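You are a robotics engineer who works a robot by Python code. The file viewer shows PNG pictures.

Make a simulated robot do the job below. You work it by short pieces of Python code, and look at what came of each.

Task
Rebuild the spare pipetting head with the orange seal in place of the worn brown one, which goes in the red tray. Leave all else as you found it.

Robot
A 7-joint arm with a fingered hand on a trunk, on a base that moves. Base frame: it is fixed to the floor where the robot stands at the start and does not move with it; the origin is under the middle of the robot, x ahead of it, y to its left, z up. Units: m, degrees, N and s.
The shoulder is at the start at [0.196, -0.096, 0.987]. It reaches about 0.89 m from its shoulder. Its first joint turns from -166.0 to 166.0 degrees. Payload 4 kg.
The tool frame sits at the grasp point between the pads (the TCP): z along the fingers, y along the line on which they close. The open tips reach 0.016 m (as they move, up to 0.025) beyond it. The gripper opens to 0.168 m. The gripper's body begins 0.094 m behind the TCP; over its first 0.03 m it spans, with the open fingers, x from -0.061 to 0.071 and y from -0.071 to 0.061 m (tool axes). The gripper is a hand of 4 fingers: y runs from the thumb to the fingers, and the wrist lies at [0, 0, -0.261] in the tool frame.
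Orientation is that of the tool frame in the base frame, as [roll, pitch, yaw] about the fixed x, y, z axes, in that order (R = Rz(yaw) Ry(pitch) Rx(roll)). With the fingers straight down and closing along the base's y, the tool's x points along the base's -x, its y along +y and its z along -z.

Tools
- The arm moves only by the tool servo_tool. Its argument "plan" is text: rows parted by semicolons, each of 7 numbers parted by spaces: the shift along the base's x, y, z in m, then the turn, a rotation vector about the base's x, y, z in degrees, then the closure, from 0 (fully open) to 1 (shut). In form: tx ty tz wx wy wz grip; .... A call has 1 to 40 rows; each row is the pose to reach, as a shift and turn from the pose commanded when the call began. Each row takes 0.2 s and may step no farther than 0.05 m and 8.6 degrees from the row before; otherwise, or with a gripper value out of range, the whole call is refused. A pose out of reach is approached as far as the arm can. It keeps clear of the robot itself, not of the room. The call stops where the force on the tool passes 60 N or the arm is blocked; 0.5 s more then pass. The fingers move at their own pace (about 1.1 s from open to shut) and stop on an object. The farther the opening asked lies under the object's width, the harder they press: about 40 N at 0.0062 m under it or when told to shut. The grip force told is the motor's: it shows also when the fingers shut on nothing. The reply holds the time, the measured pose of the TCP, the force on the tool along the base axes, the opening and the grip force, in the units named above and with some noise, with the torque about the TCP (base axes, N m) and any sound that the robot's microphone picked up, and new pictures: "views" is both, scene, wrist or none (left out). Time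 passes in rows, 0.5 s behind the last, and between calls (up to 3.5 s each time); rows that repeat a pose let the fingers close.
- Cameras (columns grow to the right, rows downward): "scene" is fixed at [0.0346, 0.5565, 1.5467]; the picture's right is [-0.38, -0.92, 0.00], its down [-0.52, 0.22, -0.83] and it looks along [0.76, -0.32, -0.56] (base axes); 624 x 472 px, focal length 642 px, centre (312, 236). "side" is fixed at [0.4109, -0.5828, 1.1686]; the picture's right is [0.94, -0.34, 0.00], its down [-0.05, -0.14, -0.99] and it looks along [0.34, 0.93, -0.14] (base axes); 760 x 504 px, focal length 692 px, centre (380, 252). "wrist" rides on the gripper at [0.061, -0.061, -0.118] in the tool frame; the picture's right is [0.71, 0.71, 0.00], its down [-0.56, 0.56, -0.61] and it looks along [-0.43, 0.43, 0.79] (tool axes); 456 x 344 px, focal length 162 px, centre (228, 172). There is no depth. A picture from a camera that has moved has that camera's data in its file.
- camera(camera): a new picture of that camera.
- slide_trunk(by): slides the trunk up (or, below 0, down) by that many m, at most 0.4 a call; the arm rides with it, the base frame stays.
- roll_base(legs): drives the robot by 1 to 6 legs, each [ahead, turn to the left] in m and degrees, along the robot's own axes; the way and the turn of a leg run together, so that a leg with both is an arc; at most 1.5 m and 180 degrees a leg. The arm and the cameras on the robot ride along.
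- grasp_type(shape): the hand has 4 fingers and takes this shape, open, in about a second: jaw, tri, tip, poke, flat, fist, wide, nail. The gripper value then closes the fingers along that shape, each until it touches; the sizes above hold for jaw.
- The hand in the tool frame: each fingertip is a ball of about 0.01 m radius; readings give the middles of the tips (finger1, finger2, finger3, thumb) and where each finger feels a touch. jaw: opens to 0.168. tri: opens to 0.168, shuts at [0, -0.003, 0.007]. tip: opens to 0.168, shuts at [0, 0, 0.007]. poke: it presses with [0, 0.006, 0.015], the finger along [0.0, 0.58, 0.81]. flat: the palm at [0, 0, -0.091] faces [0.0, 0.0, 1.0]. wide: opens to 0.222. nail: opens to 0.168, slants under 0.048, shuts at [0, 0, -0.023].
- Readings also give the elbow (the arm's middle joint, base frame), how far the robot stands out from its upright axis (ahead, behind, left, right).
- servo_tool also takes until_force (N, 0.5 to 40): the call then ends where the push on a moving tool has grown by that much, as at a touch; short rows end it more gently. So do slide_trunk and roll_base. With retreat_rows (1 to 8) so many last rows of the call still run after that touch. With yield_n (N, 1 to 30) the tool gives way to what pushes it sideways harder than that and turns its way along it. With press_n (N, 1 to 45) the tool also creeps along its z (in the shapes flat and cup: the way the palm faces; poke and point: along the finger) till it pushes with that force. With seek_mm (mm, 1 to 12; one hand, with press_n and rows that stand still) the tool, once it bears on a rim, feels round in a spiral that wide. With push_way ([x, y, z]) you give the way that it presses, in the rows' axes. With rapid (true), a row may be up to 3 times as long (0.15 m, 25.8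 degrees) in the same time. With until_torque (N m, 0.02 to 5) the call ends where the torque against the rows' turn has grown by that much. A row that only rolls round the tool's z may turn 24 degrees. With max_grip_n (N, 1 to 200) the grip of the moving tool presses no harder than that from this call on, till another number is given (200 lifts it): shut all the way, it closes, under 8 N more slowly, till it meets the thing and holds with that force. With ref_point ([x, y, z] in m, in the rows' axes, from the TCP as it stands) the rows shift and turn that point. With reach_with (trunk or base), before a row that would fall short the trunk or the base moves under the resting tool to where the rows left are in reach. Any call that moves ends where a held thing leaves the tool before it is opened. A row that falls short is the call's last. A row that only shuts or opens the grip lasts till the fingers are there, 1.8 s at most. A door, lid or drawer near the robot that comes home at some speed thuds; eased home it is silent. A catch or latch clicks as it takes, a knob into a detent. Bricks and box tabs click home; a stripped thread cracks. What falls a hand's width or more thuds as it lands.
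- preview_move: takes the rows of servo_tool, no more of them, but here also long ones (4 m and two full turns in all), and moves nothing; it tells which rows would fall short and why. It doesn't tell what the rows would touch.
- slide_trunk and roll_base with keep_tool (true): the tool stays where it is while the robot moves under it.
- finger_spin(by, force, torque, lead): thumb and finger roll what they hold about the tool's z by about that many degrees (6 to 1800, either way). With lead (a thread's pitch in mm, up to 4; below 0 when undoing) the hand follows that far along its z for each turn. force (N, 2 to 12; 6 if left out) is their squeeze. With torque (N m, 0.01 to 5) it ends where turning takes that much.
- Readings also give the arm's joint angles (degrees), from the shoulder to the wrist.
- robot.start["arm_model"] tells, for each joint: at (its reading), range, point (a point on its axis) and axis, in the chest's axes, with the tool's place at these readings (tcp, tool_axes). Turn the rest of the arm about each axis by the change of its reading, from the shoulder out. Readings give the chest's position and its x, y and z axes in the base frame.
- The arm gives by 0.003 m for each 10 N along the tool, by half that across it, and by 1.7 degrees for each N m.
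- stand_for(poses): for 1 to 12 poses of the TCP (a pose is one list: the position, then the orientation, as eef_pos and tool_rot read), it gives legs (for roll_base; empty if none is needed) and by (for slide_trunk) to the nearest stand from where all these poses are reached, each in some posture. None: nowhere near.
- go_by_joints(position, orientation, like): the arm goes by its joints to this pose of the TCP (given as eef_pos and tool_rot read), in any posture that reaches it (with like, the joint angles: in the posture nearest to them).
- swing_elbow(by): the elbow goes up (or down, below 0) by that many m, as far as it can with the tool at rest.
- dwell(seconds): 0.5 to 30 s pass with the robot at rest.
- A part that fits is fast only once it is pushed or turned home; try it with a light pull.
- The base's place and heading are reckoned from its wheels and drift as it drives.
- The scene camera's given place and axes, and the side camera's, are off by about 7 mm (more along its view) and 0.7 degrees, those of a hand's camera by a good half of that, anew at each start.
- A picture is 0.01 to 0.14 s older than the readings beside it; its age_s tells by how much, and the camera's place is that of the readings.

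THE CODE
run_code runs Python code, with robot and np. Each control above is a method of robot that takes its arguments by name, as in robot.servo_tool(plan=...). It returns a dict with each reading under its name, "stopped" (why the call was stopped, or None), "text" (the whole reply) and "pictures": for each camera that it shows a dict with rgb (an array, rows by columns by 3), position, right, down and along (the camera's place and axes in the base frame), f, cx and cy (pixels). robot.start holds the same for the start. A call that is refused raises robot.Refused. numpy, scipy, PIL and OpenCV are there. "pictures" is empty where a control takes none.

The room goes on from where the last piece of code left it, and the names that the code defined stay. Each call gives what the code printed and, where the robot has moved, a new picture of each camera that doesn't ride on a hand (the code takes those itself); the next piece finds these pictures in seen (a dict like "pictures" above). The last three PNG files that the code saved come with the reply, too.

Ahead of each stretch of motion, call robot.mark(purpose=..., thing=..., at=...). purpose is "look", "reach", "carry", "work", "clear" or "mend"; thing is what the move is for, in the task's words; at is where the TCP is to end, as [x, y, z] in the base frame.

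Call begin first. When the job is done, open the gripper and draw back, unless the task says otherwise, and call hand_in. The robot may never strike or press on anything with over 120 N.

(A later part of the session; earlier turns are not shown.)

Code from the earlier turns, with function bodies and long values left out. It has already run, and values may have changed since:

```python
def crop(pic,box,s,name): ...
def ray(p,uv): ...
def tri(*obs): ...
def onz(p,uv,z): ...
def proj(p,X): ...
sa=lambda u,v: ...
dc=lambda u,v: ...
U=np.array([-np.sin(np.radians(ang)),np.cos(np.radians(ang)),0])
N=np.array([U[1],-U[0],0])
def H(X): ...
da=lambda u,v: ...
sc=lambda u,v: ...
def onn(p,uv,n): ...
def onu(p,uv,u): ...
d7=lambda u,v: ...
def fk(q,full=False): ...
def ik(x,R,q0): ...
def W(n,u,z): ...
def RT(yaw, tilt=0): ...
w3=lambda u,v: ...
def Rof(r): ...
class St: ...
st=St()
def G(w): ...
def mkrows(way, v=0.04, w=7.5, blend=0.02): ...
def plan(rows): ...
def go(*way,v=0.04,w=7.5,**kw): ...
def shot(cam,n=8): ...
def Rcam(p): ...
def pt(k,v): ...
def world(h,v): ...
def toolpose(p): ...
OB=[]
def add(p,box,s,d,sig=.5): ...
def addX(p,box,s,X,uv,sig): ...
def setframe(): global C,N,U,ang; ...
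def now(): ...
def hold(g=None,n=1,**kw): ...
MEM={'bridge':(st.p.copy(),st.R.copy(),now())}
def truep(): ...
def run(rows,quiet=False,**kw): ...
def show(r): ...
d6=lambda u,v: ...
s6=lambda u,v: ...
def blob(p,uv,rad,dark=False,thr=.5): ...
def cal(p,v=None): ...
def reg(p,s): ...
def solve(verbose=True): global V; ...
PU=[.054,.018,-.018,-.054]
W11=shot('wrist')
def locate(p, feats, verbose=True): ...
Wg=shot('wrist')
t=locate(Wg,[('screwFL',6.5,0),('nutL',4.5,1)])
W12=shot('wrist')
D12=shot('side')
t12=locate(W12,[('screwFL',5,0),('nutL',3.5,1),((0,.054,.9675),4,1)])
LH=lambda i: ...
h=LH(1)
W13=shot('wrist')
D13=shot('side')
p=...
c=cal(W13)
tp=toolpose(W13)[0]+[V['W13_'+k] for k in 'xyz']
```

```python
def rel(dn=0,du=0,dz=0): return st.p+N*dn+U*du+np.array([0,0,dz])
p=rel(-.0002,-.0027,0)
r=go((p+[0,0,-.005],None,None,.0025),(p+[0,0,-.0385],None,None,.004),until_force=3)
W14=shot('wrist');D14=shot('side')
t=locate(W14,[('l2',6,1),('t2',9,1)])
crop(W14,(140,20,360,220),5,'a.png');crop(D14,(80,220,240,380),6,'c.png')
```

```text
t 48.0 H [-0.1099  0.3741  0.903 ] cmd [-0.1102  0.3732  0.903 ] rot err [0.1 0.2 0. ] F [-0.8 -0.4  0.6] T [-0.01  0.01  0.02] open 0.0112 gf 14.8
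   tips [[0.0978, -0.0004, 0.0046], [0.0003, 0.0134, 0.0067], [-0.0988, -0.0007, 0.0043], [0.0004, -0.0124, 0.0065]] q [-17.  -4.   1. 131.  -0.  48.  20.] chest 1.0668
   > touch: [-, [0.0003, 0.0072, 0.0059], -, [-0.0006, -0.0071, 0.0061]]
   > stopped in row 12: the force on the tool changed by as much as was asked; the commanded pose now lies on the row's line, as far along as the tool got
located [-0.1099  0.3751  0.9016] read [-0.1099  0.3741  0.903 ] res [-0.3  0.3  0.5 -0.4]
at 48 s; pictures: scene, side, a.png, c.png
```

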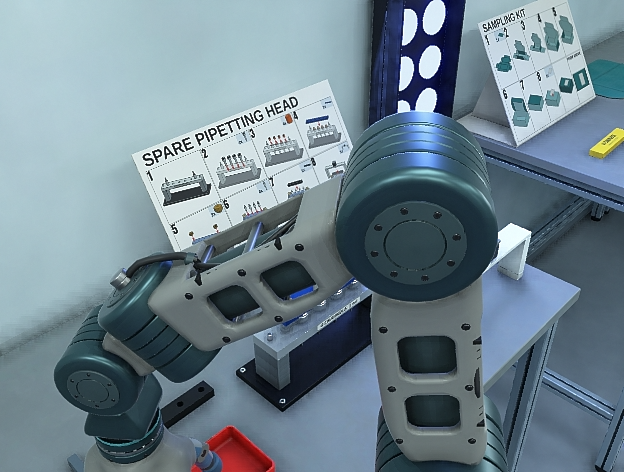

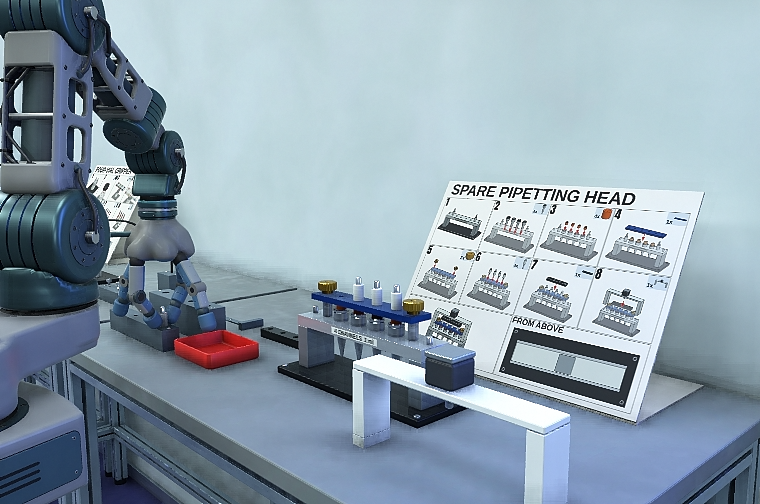

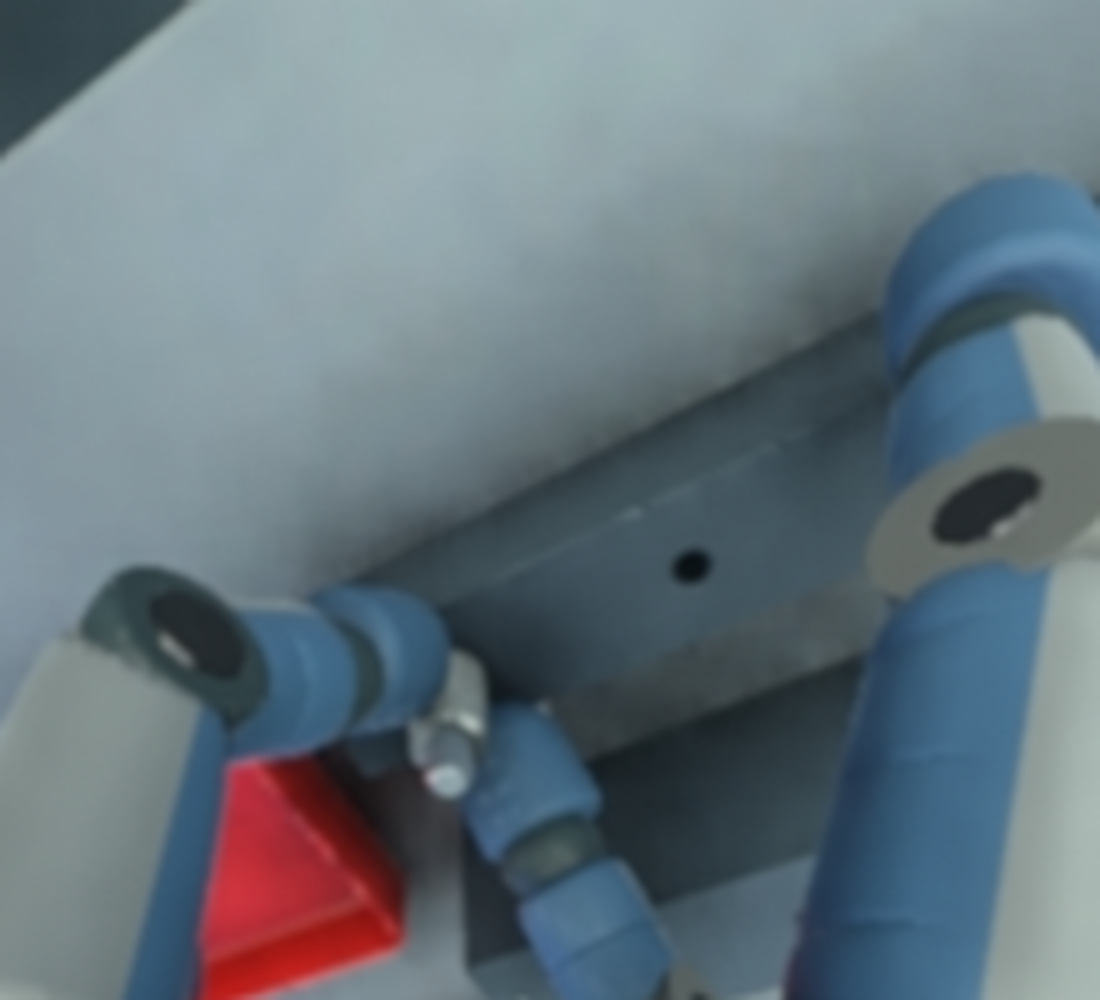

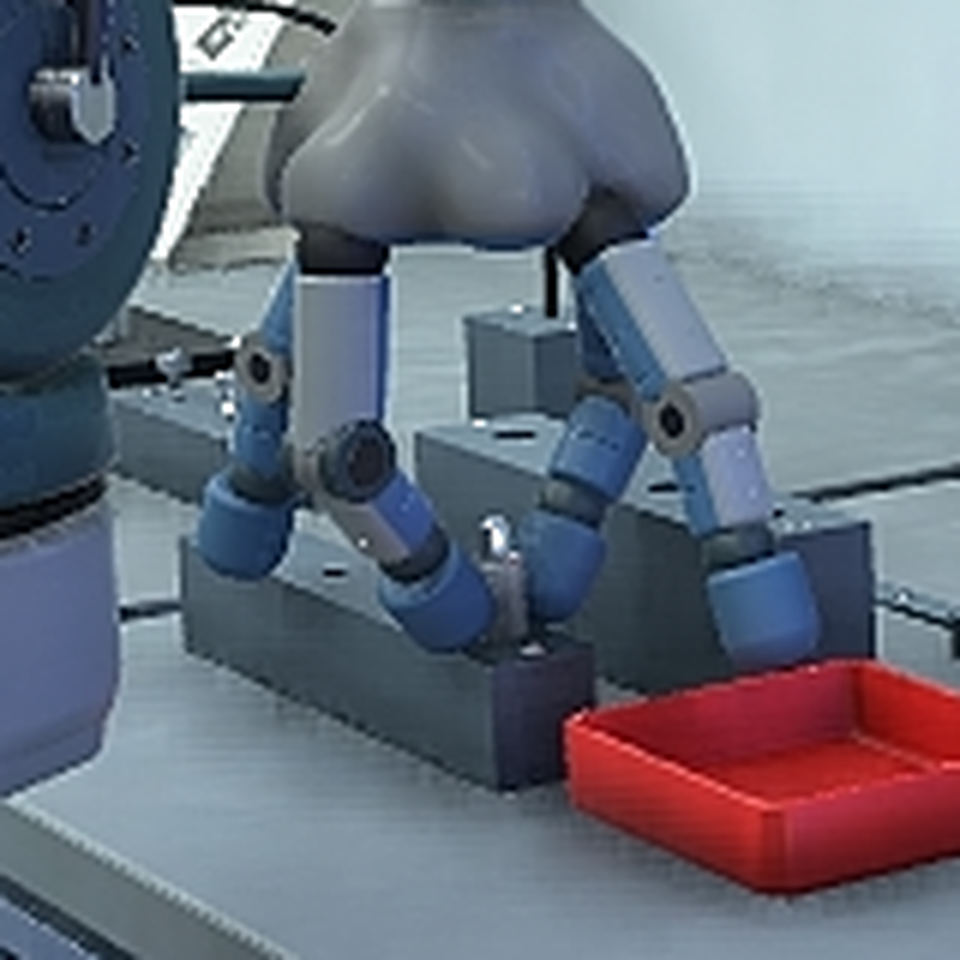

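```python
MEM['park1']=(st.p.copy(),st.R.copy(),t)
BH=np.array([.0004,.0008]);BL=np.array([0.,.002])
NAMES=['first','second','third','fourth']
def headfeats(u):
    return [('screwFL',6.5,0),('nutL',4.5,1)]
def fetch(i):
    robot.mark(purpose='clear',thing=NAMES[i-1]+' plunger',at=rel(dz=.05).tolist())
    hold(G(.028),2,quiet=True)
    robot.mark(purpose='reach',thing=NAMES[i]+' plunger',at=W(0,PU[i],.987).tolist())
    a=np.array([0,PU[i]])-BH;h=H(st.p)
    go((rel(dz=.045),None,None,.025),(W(h[0]+.02,h[1]-.07,1.01),None,None),(W(a[0]-.01,a[1]+.05,1.04),None,None),(W(*a,1.025),None,None,.025),(W(*a,.9872),None,None,.015))
    return shot('wrist')
Wa=fetch(1)
t=locate(Wa,[('screwFL',6.5,0),('nutL',4.5,1),((0,.054,.9672),4.5,1)])
crop(Wa,(140,20,360,220),5,'a.png')
```

```text
t 53.5 H [0.0009 0.0189 0.9866] cmd [-0.0004  0.0172  0.9872] rot err [ 0.   0.2 -0. ] F [ 0.9  0.3 -0.9] T [-0.   -0.01  0.01] open 0.0304 gf 0.1
   tips [[0.124, -0.0005, -0.0136], [-0.0002, 0.0244, 0.0058], [-0.124, -0.0001, -0.0115], [0.0001, -0.024, 0.0058]] q [ 26.   4.   0. 113.  -0.  67. -30.] chest 1.0668
located [-0.0001  0.0185  0.9862] read [0.0009 0.0189 0.9866] res [ 0.1  0.2  0.3  0.2 -0.4 -0.4]
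at 53 s; pictures: scene, side, a.png
```

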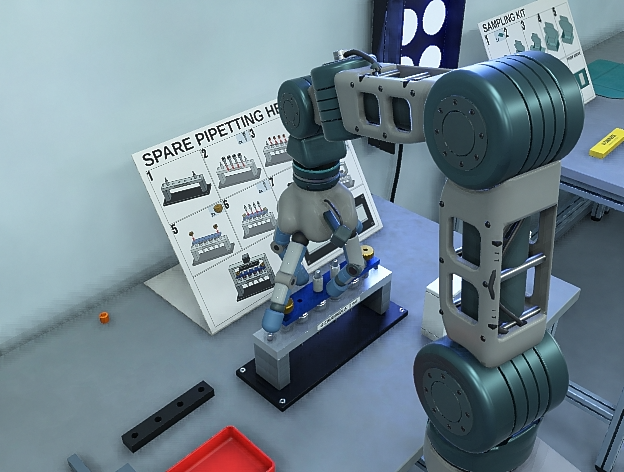

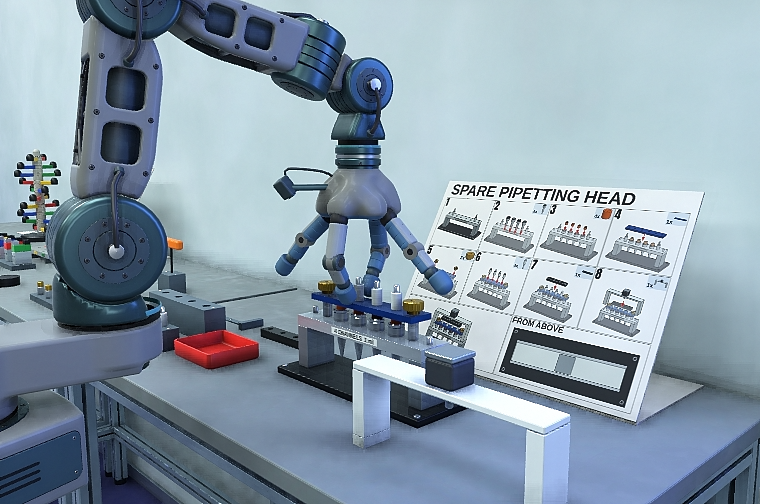

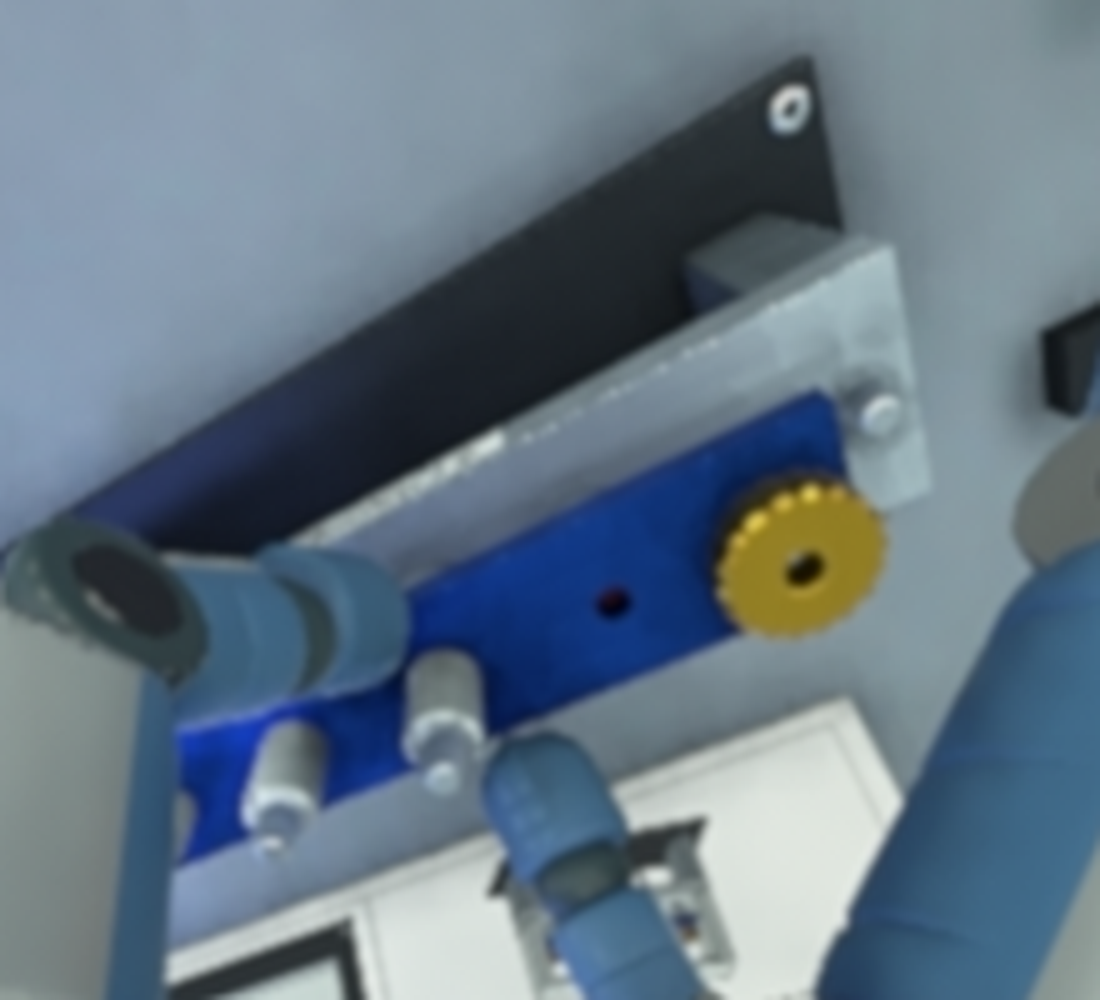

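```python
def draw(i,t):
    e=np.clip(np.array([0,PU[i]])-t[:2],-.002,.002);p=rel(e[0],e[1],0)
    r=run([(p,st.R,G(.02)),(p,st.R,1.),(p,st.R,1.)],max_grip_n=15)
    assert .009<r['opening']<.014
    MEM['pl%d'%(i+1)]=(st.p.copy(),st.R.copy())
    h=LH(i+1)
    robot.mark(purpose='carry',thing=NAMES[i]+' plunger',at=W(h[0],h[1],.903).tolist())
    r=go((p+[0,0,.04],None,None,.005),until_force=14)
    assert not r['stopped'] and .009<r['opening']<.014
    a=h[:2]-BL
    go((rel(dz=.02),None,None,.02),(W(-.02,PU[i]+.05,1.06),None,None),(W(-.09,a[1]-.08,1.01),None,None),(W(*a,.975),None,None),(W(*a,.940),None,None,.02))
    return shot('wrist'),shot('side')
Wb,Db=draw(1,t)
crop(Wb,(140,20,360,220),5,'a.png');crop(Db,(80,220,240,380),6,'c.png')
t=locate(Wb,[('l3',5,1),('t3',7,1)]);print(LH(2))
```

```text
t 55.6 H [0.0012 0.0185 0.9867] cmd [-0.0003  0.0167  0.9872] rot err [ 0.   0.2 -0. ] F [ 0.1 -0.4  0. ] T [-0.01 -0.01  0.02] open 0.0185 gf 15.3
   tips [[0.1085, -0.0005, -0.0006], [0.0004, 0.0131, 0.0044], [-0.1078, -0.0005, -0.0013], [-0.0003, -0.0141, 0.0049]] q [ 26.   4.   0. 113.  -0.  67. -30.] chest 1.0668
   > mean force: [0.05, -0.06, 0.23]
   > touch: [-, [0.0006, 0.0055, 0.0039], -, [0.0005, -0.0082, 0.0039]]
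Traceback (most recent call last):
  File "code30", line 14, in <module>
    Wb,Db=draw(1,t)
          ~~~~^^^^^
  File "code30", line 5, in draw
    assert .009<r['opening']<.014
           ^^^^^^^^^^^^^^^^^^^^^^
AssertionError
at 56 s; pictures: scene, side
```

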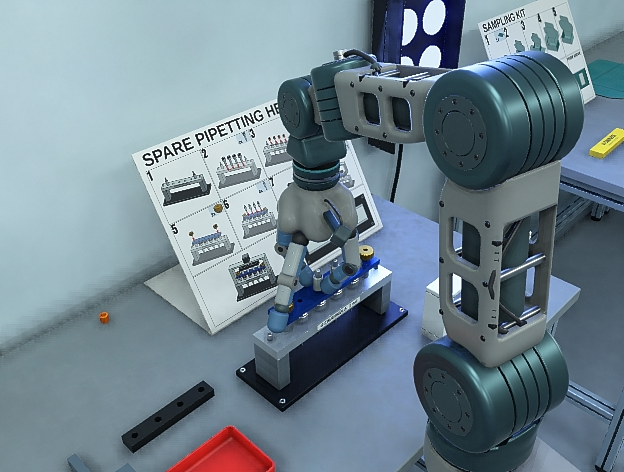

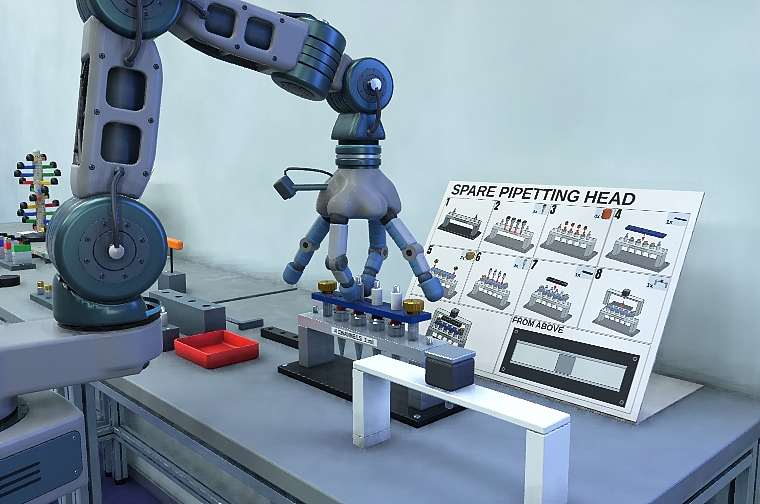

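```python
Wg=shot('wrist');Dg=shot('side')
crop(Wg,(170,90,290,210),8,'a.png');crop(Dg,(300,230,420,340),8,'c.png')
t=locate(Wg,[('screwFL',6.5,0),('nutL',4.5,1),((0,.054,.9672),4.5,1)])
```

```text
located [0.0004 0.0182 0.9857] read [0.0012 0.0185 0.9867] res [ 0.1  0.2  0.3  0.2 -0.4 -0.4]
at 56 s; pictures: a.png, c.png
```

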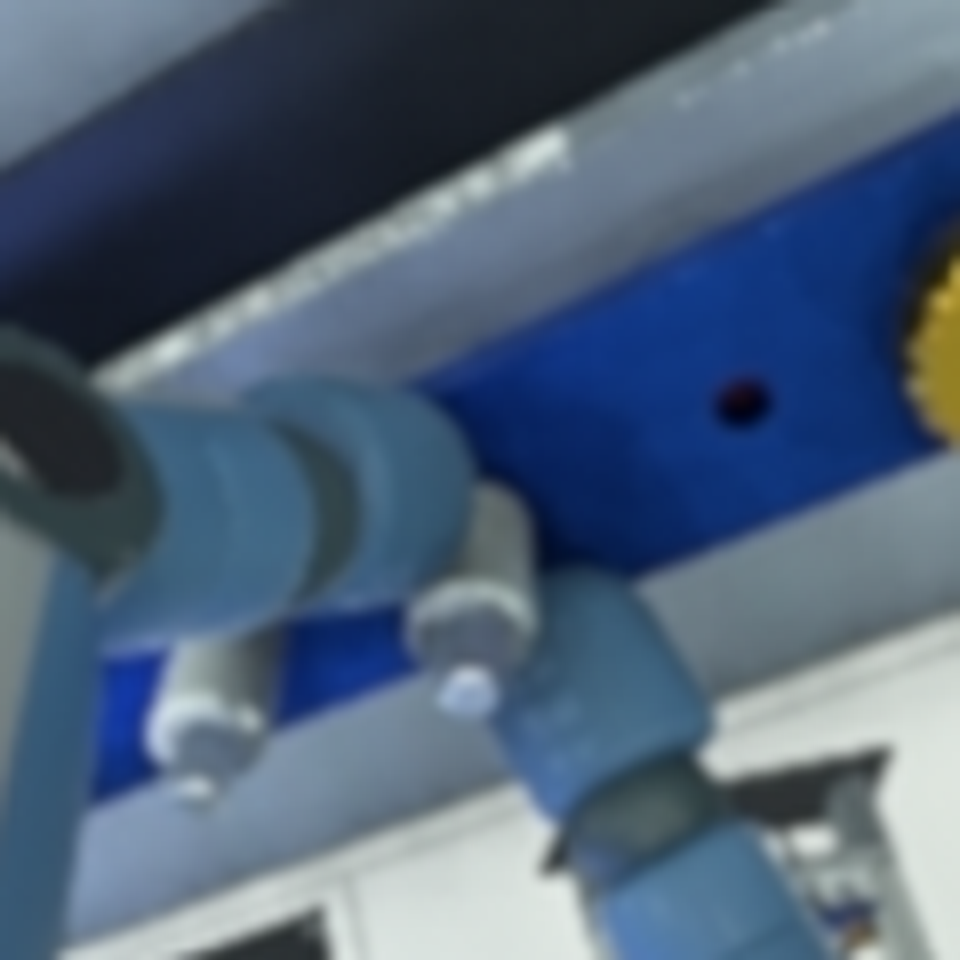

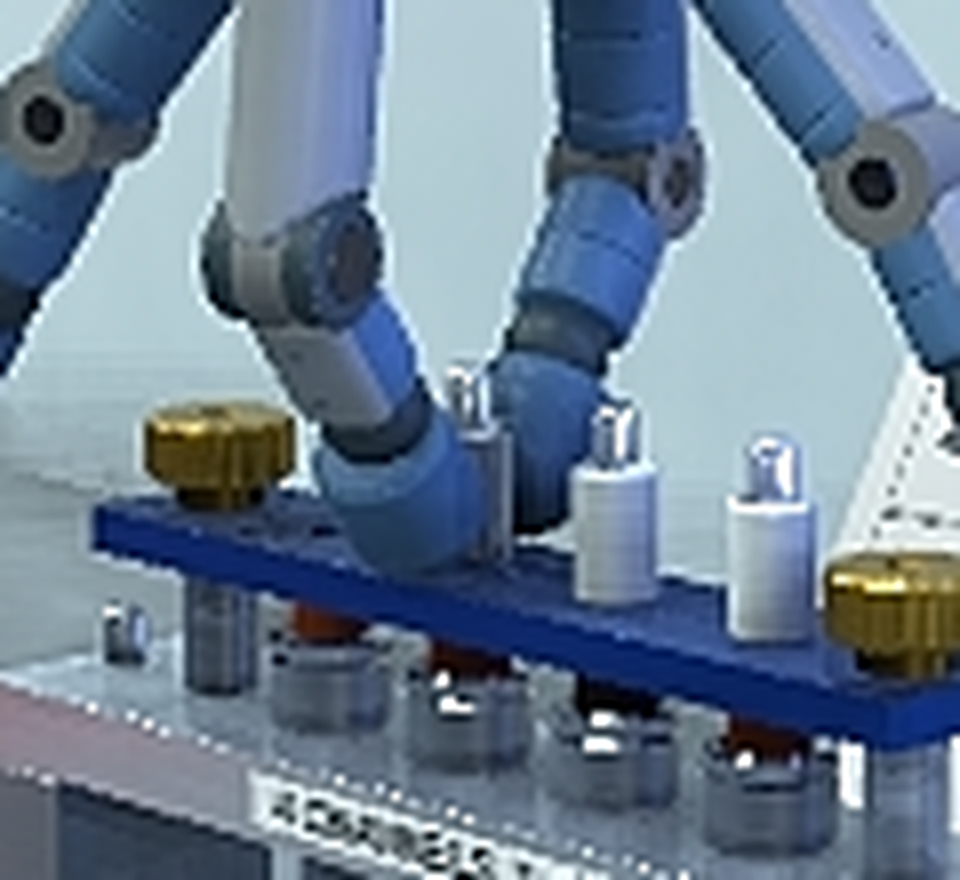

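```python
def gap(r): return r['fingertips'][1][1]-r['fingertips'][3][1]
def lift_carry(i):
    MEM['pl%d'%(i+1)]=(st.p.copy(),st.R.copy())
    h=LH(i+1)
    robot.mark(purpose='carry',thing=NAMES[i]+' plunger',at=W(h[0],h[1],.903).tolist())
    r=go((rel(dz=.04),None,None,.005),until_force=14)
    assert not r['stopped'] and .023<gap(r)<.03
    a=h[:2]-BL
    go((rel(dz=.02),None,None,.02),(W(-.02,PU[i]+.05,1.06),None,None),(W(-.09,a[1]-.08,1.01),None,None),(W(*a,.975),None,None),(W(*a,.940),None,None,.02))
    return shot('wrist'),shot('side')
Wb,Db=lift_carry(1)
crop(Wb,(140,20,360,220),5,'a.png');crop(Db,(80,220,240,380),6,'c.png')
t=locate(Wb,[('l3',5,1),('t3',7,1)]);print(LH(2))
```

```text
t 57.8 H [0.0004 0.018  1.0263] cmd [-0.0003  0.0167  1.0272] rot err [-0.1  0.3  0.1] F [-0.1 -0.6  0.4] T [-0.01 -0.02 -0.04] open 0.0185 gf 14.8
   tips [[0.108, 0.0001, 0.0001], [0.0004, 0.0131, 0.0044], [-0.0982, 0.0, 0.0052], [-0.0003, -0.0141, 0.0049]] q [ 26.   4.  -2. 107.  -0.  74. -30.] chest 1.0668
   > touch: [-, [-0.0001, 0.0064, 0.0042], -, [0.0007, -0.0076, 0.0047]]
t 61.3 H [-0.1103  0.4234  0.9394] cmd [-0.1103  0.4236  0.94  ] rot err [-0.1  0.1  0.1] F [ 0.8  0.8 -0.3] T [-0.01 -0.01  0.  ] open 0.0184 gf 14.7
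   tips [[0.108, 0.0001, 0.0001], [0.0004, 0.0131, 0.0044], [-0.0982, 0.0, 0.0052], [-0.0003, -0.0141, 0.0049]] q [-21.  -4.   3. 120.  -0.  57.  26.] chest 1.0668
   > touch: [-, [-0.0002, 0.0056, 0.0042], -, [0.0003, -0.0083, 0.0043]]
located [-0.1098  0.4245  0.9394] read [-0.1103  0.4234  0.9394] res [ 0.1  0.  -0.  -0.1]
[-0.1103  0.4256  0.8829]
at 61 s; pictures: scene, side, a.png, c.png
```

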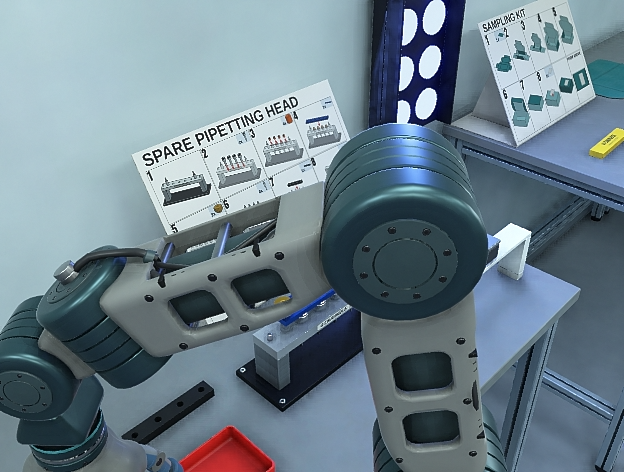

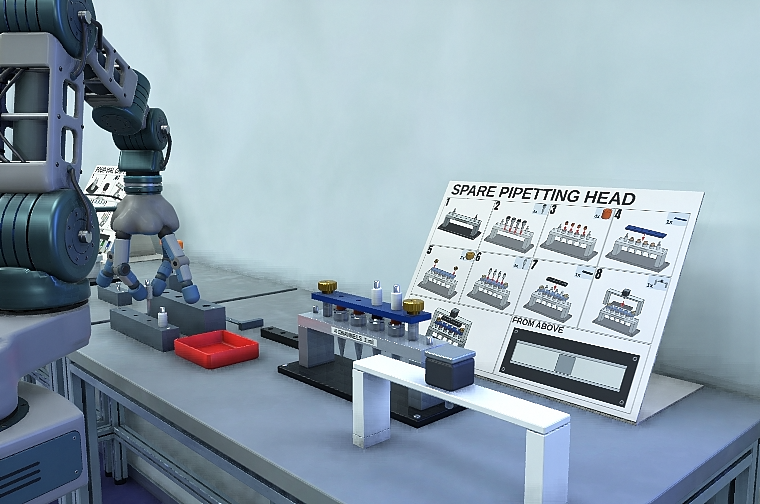

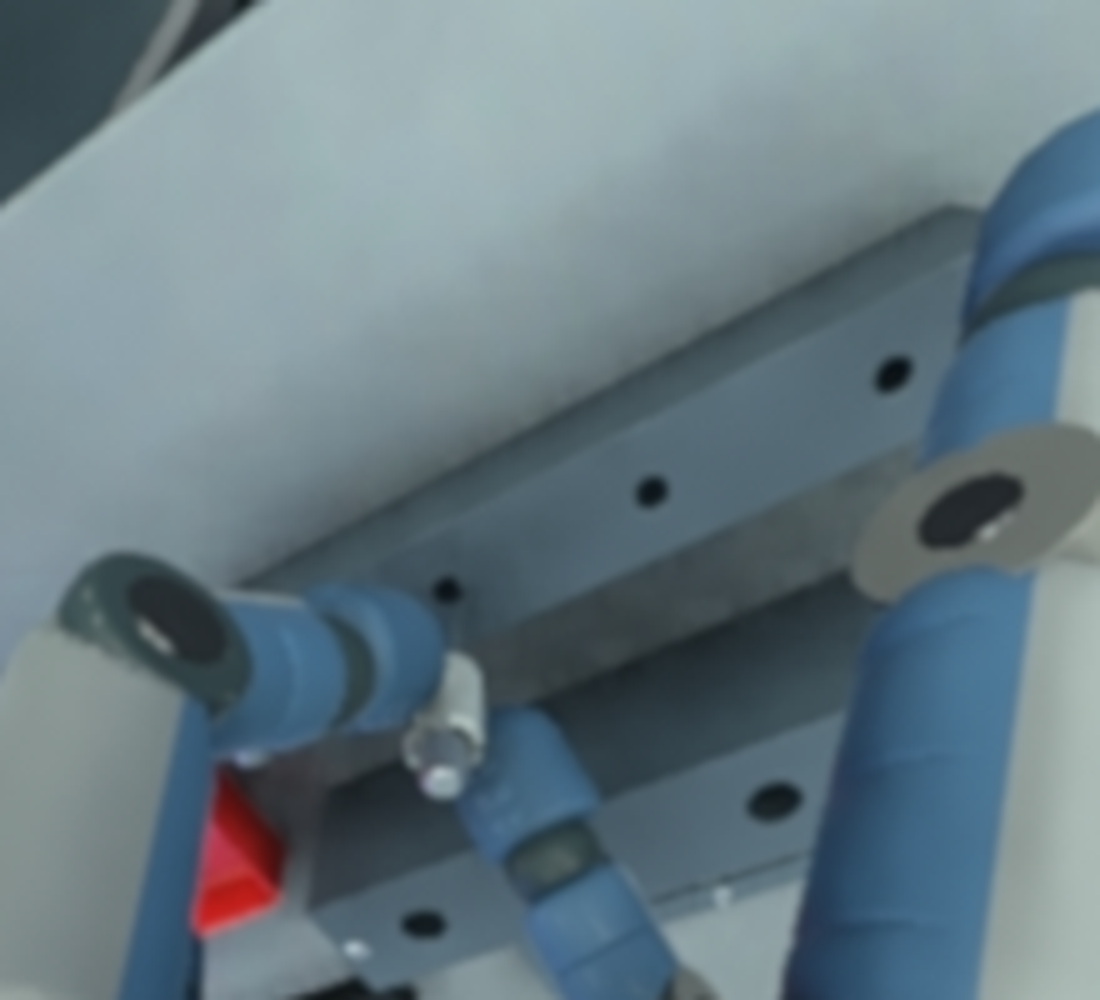

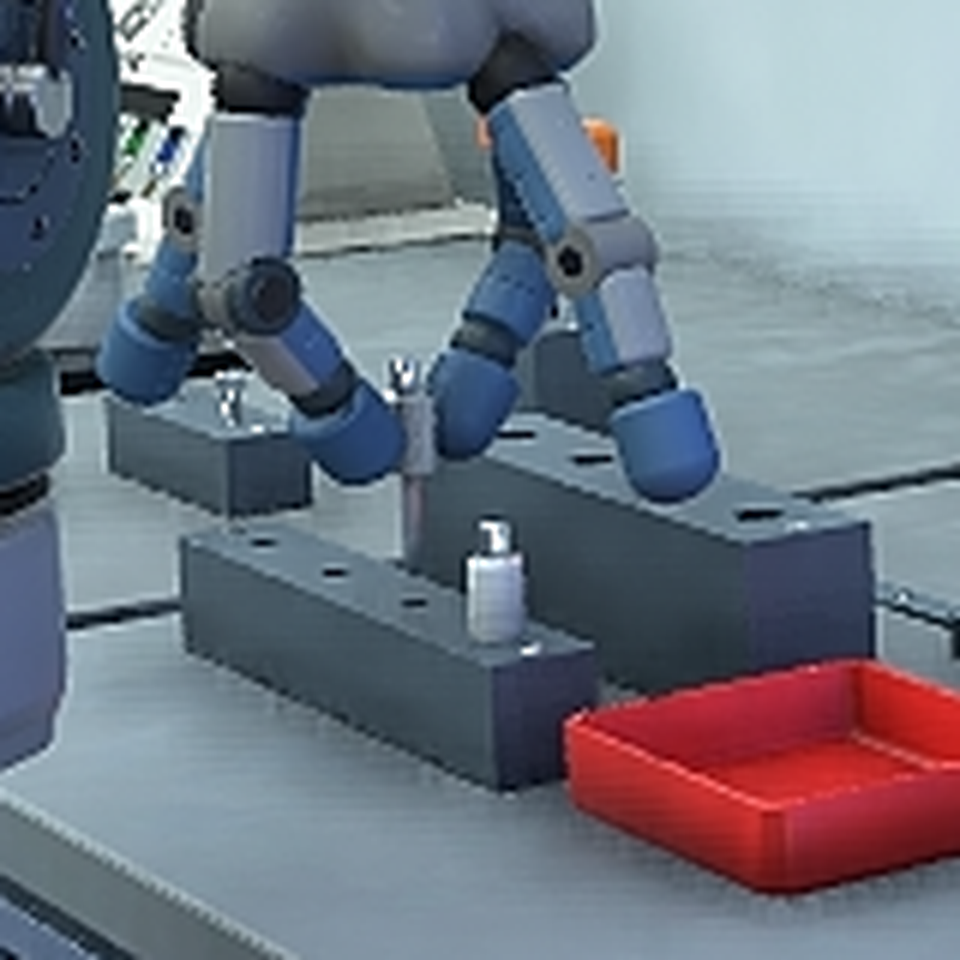

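```python
def park(i,t,off=(0,0)):
    e=np.clip(LH(i+1)[:2]-t[:2]-np.array(off),-.004,.004);p=rel(e[0],e[1],0)
    r=go((p+[0,0,-.005],None,None,.0025),(p+[0,0,-.0395],None,None,.004),until_force=3)
    z=H(truep()[0])[2];assert z<.906,z
    MEM['park%d'%(i+1)]=(st.p.copy(),st.R.copy())
park(1,t,(-.0004,0))
Wa=fetch(2)
t=locate(Wa,[((0,.018,.9672),4.5,1),('nutL',5.5,1),((0,.054,.9672),5,1)])
crop(Wa,(140,20,360,220),5,'a.png')
```

```text
t 64.5 H [-0.1089  0.427   0.9008] cmd [-0.1104  0.4246  0.9008] rot err [0.  0.2 0.1] F [-0.1 -1.3  0.6] T [-0.01  0.04  0.  ] open 0.0184 gf 14.7
   tips [[0.108, 0.0001, 0.0001], [0.0004, 0.0131, 0.0044], [-0.0982, 0.0, 0.0052], [-0.0003, -0.0141, 0.0049]] q [-21.  -4.   8. 123.  -0.  49.  26.] chest 1.0668
   > touch: [-, [-0.0003, 0.0055, 0.0043], -, [0.0001, -0.0082, 0.0046]]
   > stopped in row 12: the force on the tool changed by as much as was asked; the commanded pose now lies on the row's line, as far along as the tool got
t 70.3 H [ 0.0007 -0.017   0.9867] cmd [-0.0004 -0.0188  0.9872] rot err [0.  0.2 0. ] F [ 0.2  0.5 -0.3] T [ 0.02  0.01 -0.02] open 0.0273 gf 0.1
   tips [[0.1242, 0.0, -0.0125], [-0.0006, 0.0229, 0.0076], [-0.1237, -0.001, -0.0129], [0.0002, -0.0229, 0.0074]] q [ 30.   5.   2. 111.  -0.  67. -34.] chest 1.0668
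located [-0.0006 -0.0175  0.9845] read [ 0.0007 -0.017   0.9867] res [ 0.3  1.3 -0.8 -2.5  0.7  1.6]
at 70 s; pictures: scene, side, a.png
```

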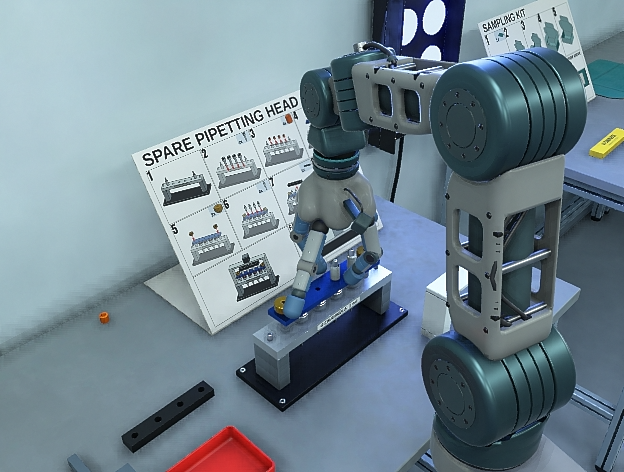

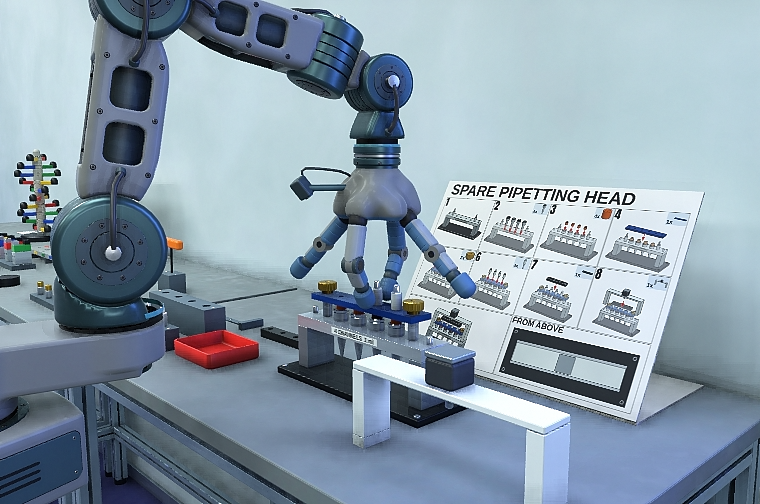

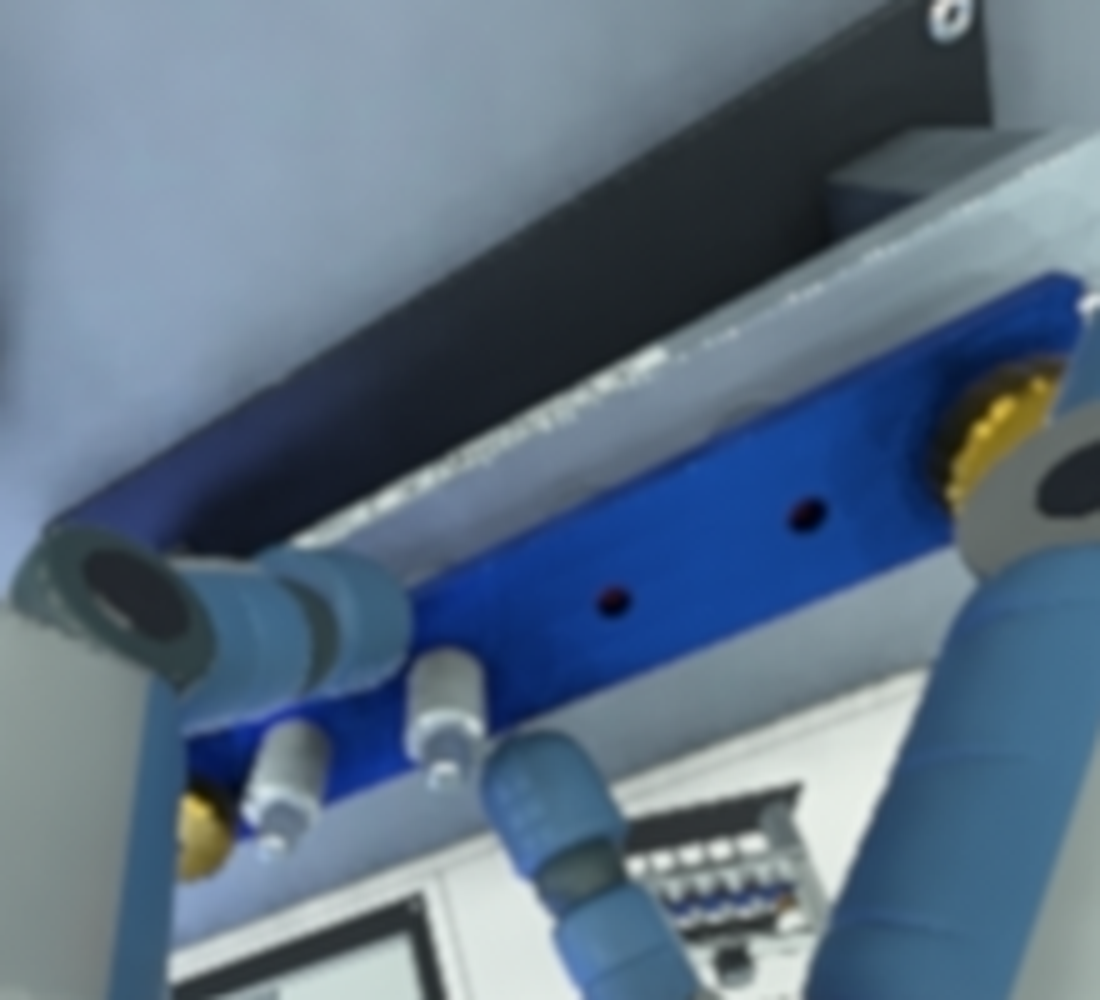

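```python
t=locate(Wa,[((0,.018,.9672),4.5,1),('screwFL',7,0),((0,.054,.9672),5,1)])
def pinch(target,t):
    e=np.clip(np.array(target)-t[:2],-.002,.002);p=rel(e[0],e[1],0)
    r=run([(p,st.R,G(.02)),(p,st.R,1.),(p,st.R,1.)],max_grip_n=15)
    assert .023<gap(r)<.03
    return r
pinch((0,PU[2]),t)
BL=np.array([0.,.0015])
Wb,Db=lift_carry(2)
crop(Wb,(140,20,360,220),5,'a.png');crop(Db,(80,220,240,380),6,'c.png')
t=locate(Wb,[('l4',5,1),('t4',7,1)]);print(LH(3))
```

```text
located [-0.0004 -0.0177  0.9861] read [ 0.0007 -0.017   0.9867] res [-0.1 -0.   0.3  0.1 -0.2 -0.1]
t 72.4 H [ 0.0008 -0.0168  0.987 ] cmd [-0.     -0.0191  0.9872] rot err [ 0.   0.2 -0. ] F [0.  0.1 0.1] T [-0.02 -0.    0.01] open 0.0111 gf 14.9
   tips [[0.1076, 0.0, -0.0008], [0.0, 0.0141, 0.006], [-0.1069, -0.0002, 0.0004], [-0.0003, -0.0132, 0.0063]] q [ 30.   5.   2. 111.  -0.  67. -34.] chest 1.0668
   > mean force: [0.55, 0.06, -0.05]
   > touch: [-, [0.0, 0.0067, 0.0057], -, [0.0001, -0.0071, 0.0059]]
t 74.8 H [ 0.0014 -0.0172  1.0273] cmd [-0.     -0.0191  1.0272] rot err [0.1 0.1 0.1] F [0.6 0.6 0. ] T [-0.01 -0.03  0.03] open 0.0111 gf 15.3
   tips [[0.0973, -0.0001, 0.0047], [0.0, 0.0141, 0.006], [-0.0979, 0.0003, 0.0046], [-0.0003, -0.0132, 0.0063]] q [ 30.   4.   0. 105.  -0.  75. -34.] chest 1.0668
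   > touch: [-, [0.0001, 0.0072, 0.0058], -, [0.0004, -0.0071, 0.0055]]
t 78.6 H [-0.1089  0.4747  0.9404] cmd [-0.1103  0.474   0.94  ] rot err [-0.   0.1  0. ] F [-1.3  0.3 -0.2] T [-0.03  0.   -0.01] open 0.0111 gf 14.9
   tips [[0.0973, -0.0001, 0.0047], [-0.0007, 0.013, 0.0056], [-0.0972, 0.0003, 0.0043], [-0.0003, -0.0132, 0.0063]] q [-25.  -5.  10. 111.  -0.  59.  30.] chest 1.0668
   > touch: [-, [0.0005, 0.0062, 0.0058], -, [0.0007, -0.0072, 0.0067]]
located [-0.11    0.4756  0.9397] read [-0.1089  0.4747  0.9404] res [ 0.  -0.   0.  -0.1]
[-0.1103  0.4755  0.8829]
at 79 s; pictures: scene, side, a.png, c.png
```

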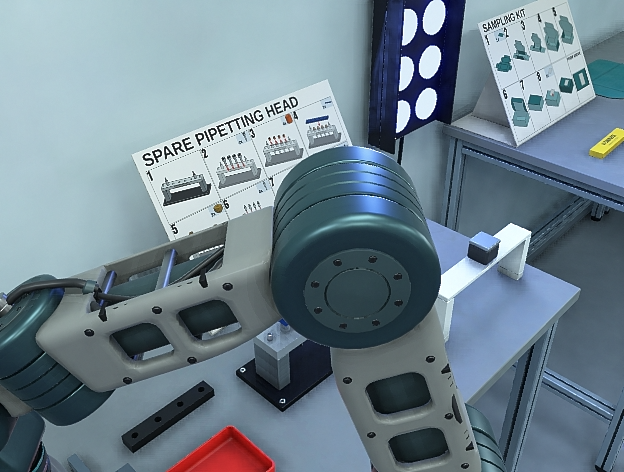

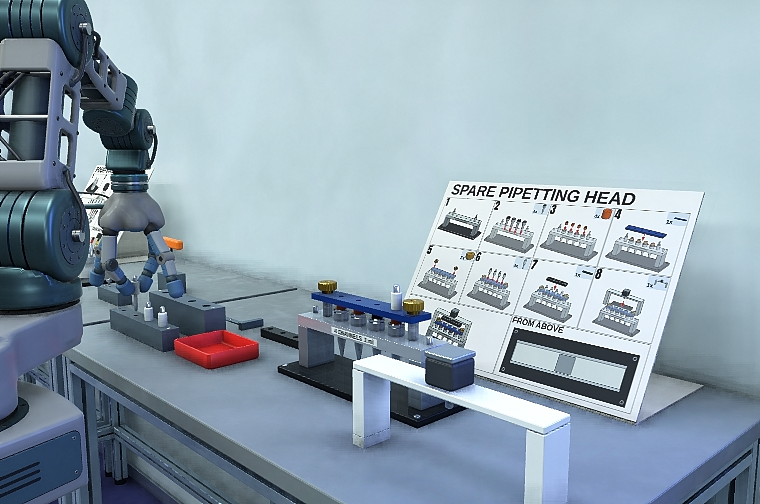

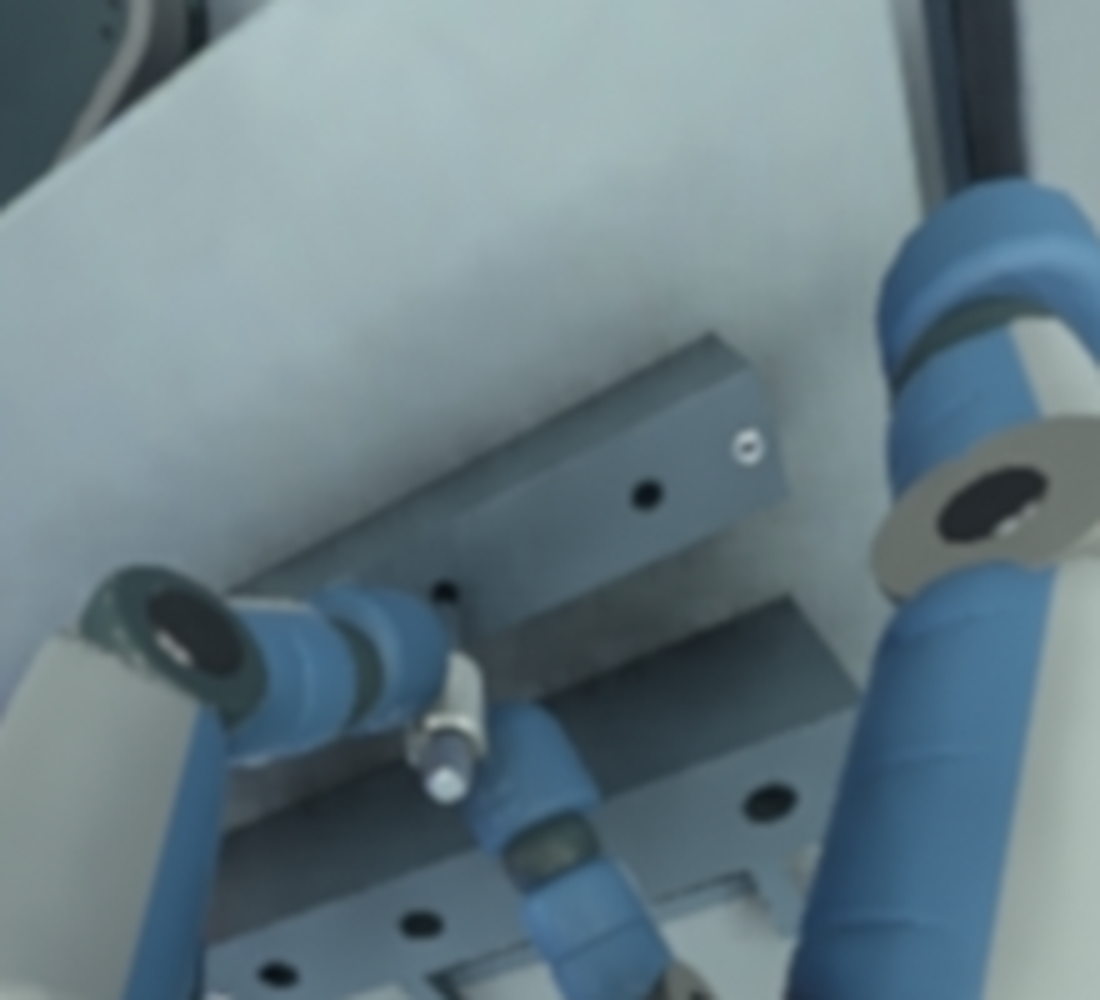

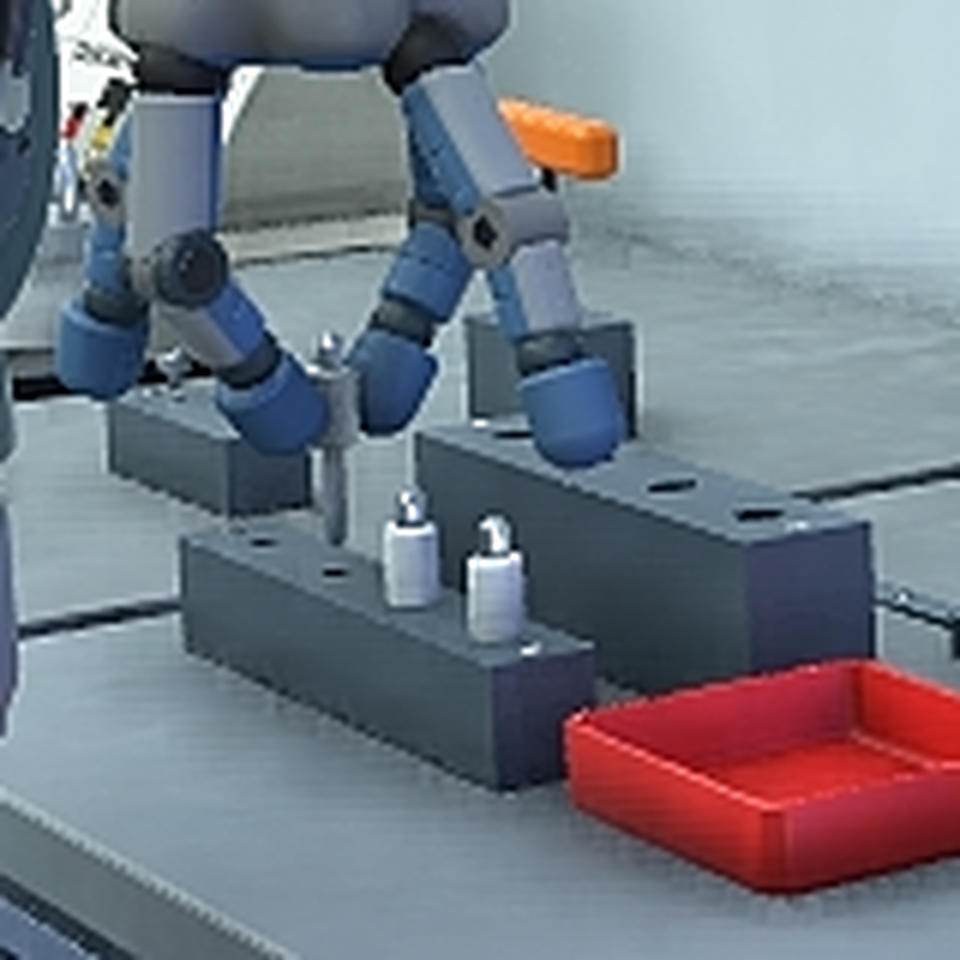

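```python
park(2,t)
BH=np.array([0.,.0011])
Wa=fetch(3)
t=locate(Wa,[((0,-.018,.9672),4.5,1),((0,.018,.9672),5,1)])
crop(Wa,(140,20,360,220),5,'b.png')
assert np.linalg.norm(t[:2]-[0,PU[3]])<.002
pinch((0,PU[3]),t)
Wb,Db=lift_carry(3)
crop(Wb,(140,20,360,220),5,'a.png');crop(Db,(80,220,240,380),6,'c.png')
t=locate(Wb,[('l4',3.5,1),('t3',6,1)]);print(LH(4))
```

```text
t 81.7 H [-0.1111  0.4749  0.9023] cmd [-0.1106  0.474   0.9023] rot err [ 0.1  0.2 -0.1] F [-0.7  0.2  0.6] T [ 0.01 -0.03  0.02] open 0.0112 gf 14.7
   tips [[0.0973, -0.0001, 0.0047], [-0.0007, 0.013, 0.0056], [-0.0972, 0.0003, 0.0043], [-0.0003, -0.0132, 0.0063]] q [-25.  -5.  14. 114.  -0.  52.  30.] chest 1.0667
   > touch: [-, [-0.0007, 0.0076, 0.006], -, [0.0001, -0.0068, 0.0053]]
   > stopped in row 12: the force on the tool changed by as much as was asked; the commanded pose now lies on the row's line, as far along as the tool got
t 87.6 H [ 0.0011 -0.0536  0.988 ] cmd [-0.     -0.0551  0.9872] rot err [0.1 0.2 0.1] F [ 0.2  0.1 -0.3] T [-0.    0.04  0.02] open 0.0302 gf 0.1
   tips [[0.1239, 0.0006, -0.012], [0.0005, 0.0236, 0.0055], [-0.1242, 0.0, -0.0109], [-0.0001, -0.0229, 0.0061]] q [ 33.   5.   4. 108.  -0.  68. -38.] chest 1.0668
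located [-0.0001 -0.0544  0.9869] read [ 0.0011 -0.0536  0.988 ] res [ 0.1 -0.  -0.1 -0.1]
t 89.1 H [ 0.0012 -0.0536  0.9882] cmd [ 0.0001 -0.0547  0.9872] rot err [0.1 0.2 0.1] F [-0.4 -0.4 -0.4] T [0.01 0.01 0.  ] open 0.0222 gf 15.2
   tips [[0.1064, 0.0002, -0.0003], [-0.0004, 0.0128, 0.0029], [-0.1079, -0.0006, -0.0003], [0.0009, -0.0155, 0.0038]] q [ 33.   5.   4. 108.  -0.  68. -38.] chest 1.0668
   > mean force: [0.2, 0.12, 0.21]
   > touch: [-, [0.0002, 0.006, 0.0031], -, [-0.0003, -0.0079, 0.0037]]
t 91.3 H [ 0.0005 -0.0536  1.0274] cmd [ 0.0001 -0.0547  1.0272] rot err [-0.   0.2  0.1] F [ 0.3 -0.1  0.1] T [ 0.    0.   -0.01] open 0.022 gf 14.9
   tips [[0.097, 0.0001, 0.0044], [-0.0004, 0.0128, 0.0029], [-0.1089, 0.0003, 0.0], [0.0009, -0.0155, 0.0038]] q [ 33.   5.   3. 102.  -0.  75. -38.] chest 1.0668
   > touch: [-, [-0.0003, 0.0056, 0.003], -, [0.0002, -0.0078, 0.004]]
t 95.5 H [-0.1094  0.5259  0.9389] cmd [-0.1103  0.524   0.94  ] rot err [-0.1  0.1  0.1] F [ 0.6 -0.6 -1. ] T [ 0.01 -0.02  0.02] open 0.0219 gf 15.1
   tips [[0.097, 0.0001, 0.0044], [-0.0004, 0.0128, 0.0029], [-0.1089, 0.0003, 0.0], [0.0002, -0.0136, 0.004]] q [-28.  -5.  18. 101.  -0.  61.  34.] chest 1.0668
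   > touch: [-, [0.0001, 0.0065, 0.0029], -, [0.0002, -0.0078, 0.0043]]
located [-0.1092  0.5262  0.9389] read [-0.1094  0.5259  0.9389] res [-0.1 -0.   0.2  0. ]
[-0.1103  0.5255  0.8829]
at 96 s; pictures: scene, side, b.png, a.png, c.png
```

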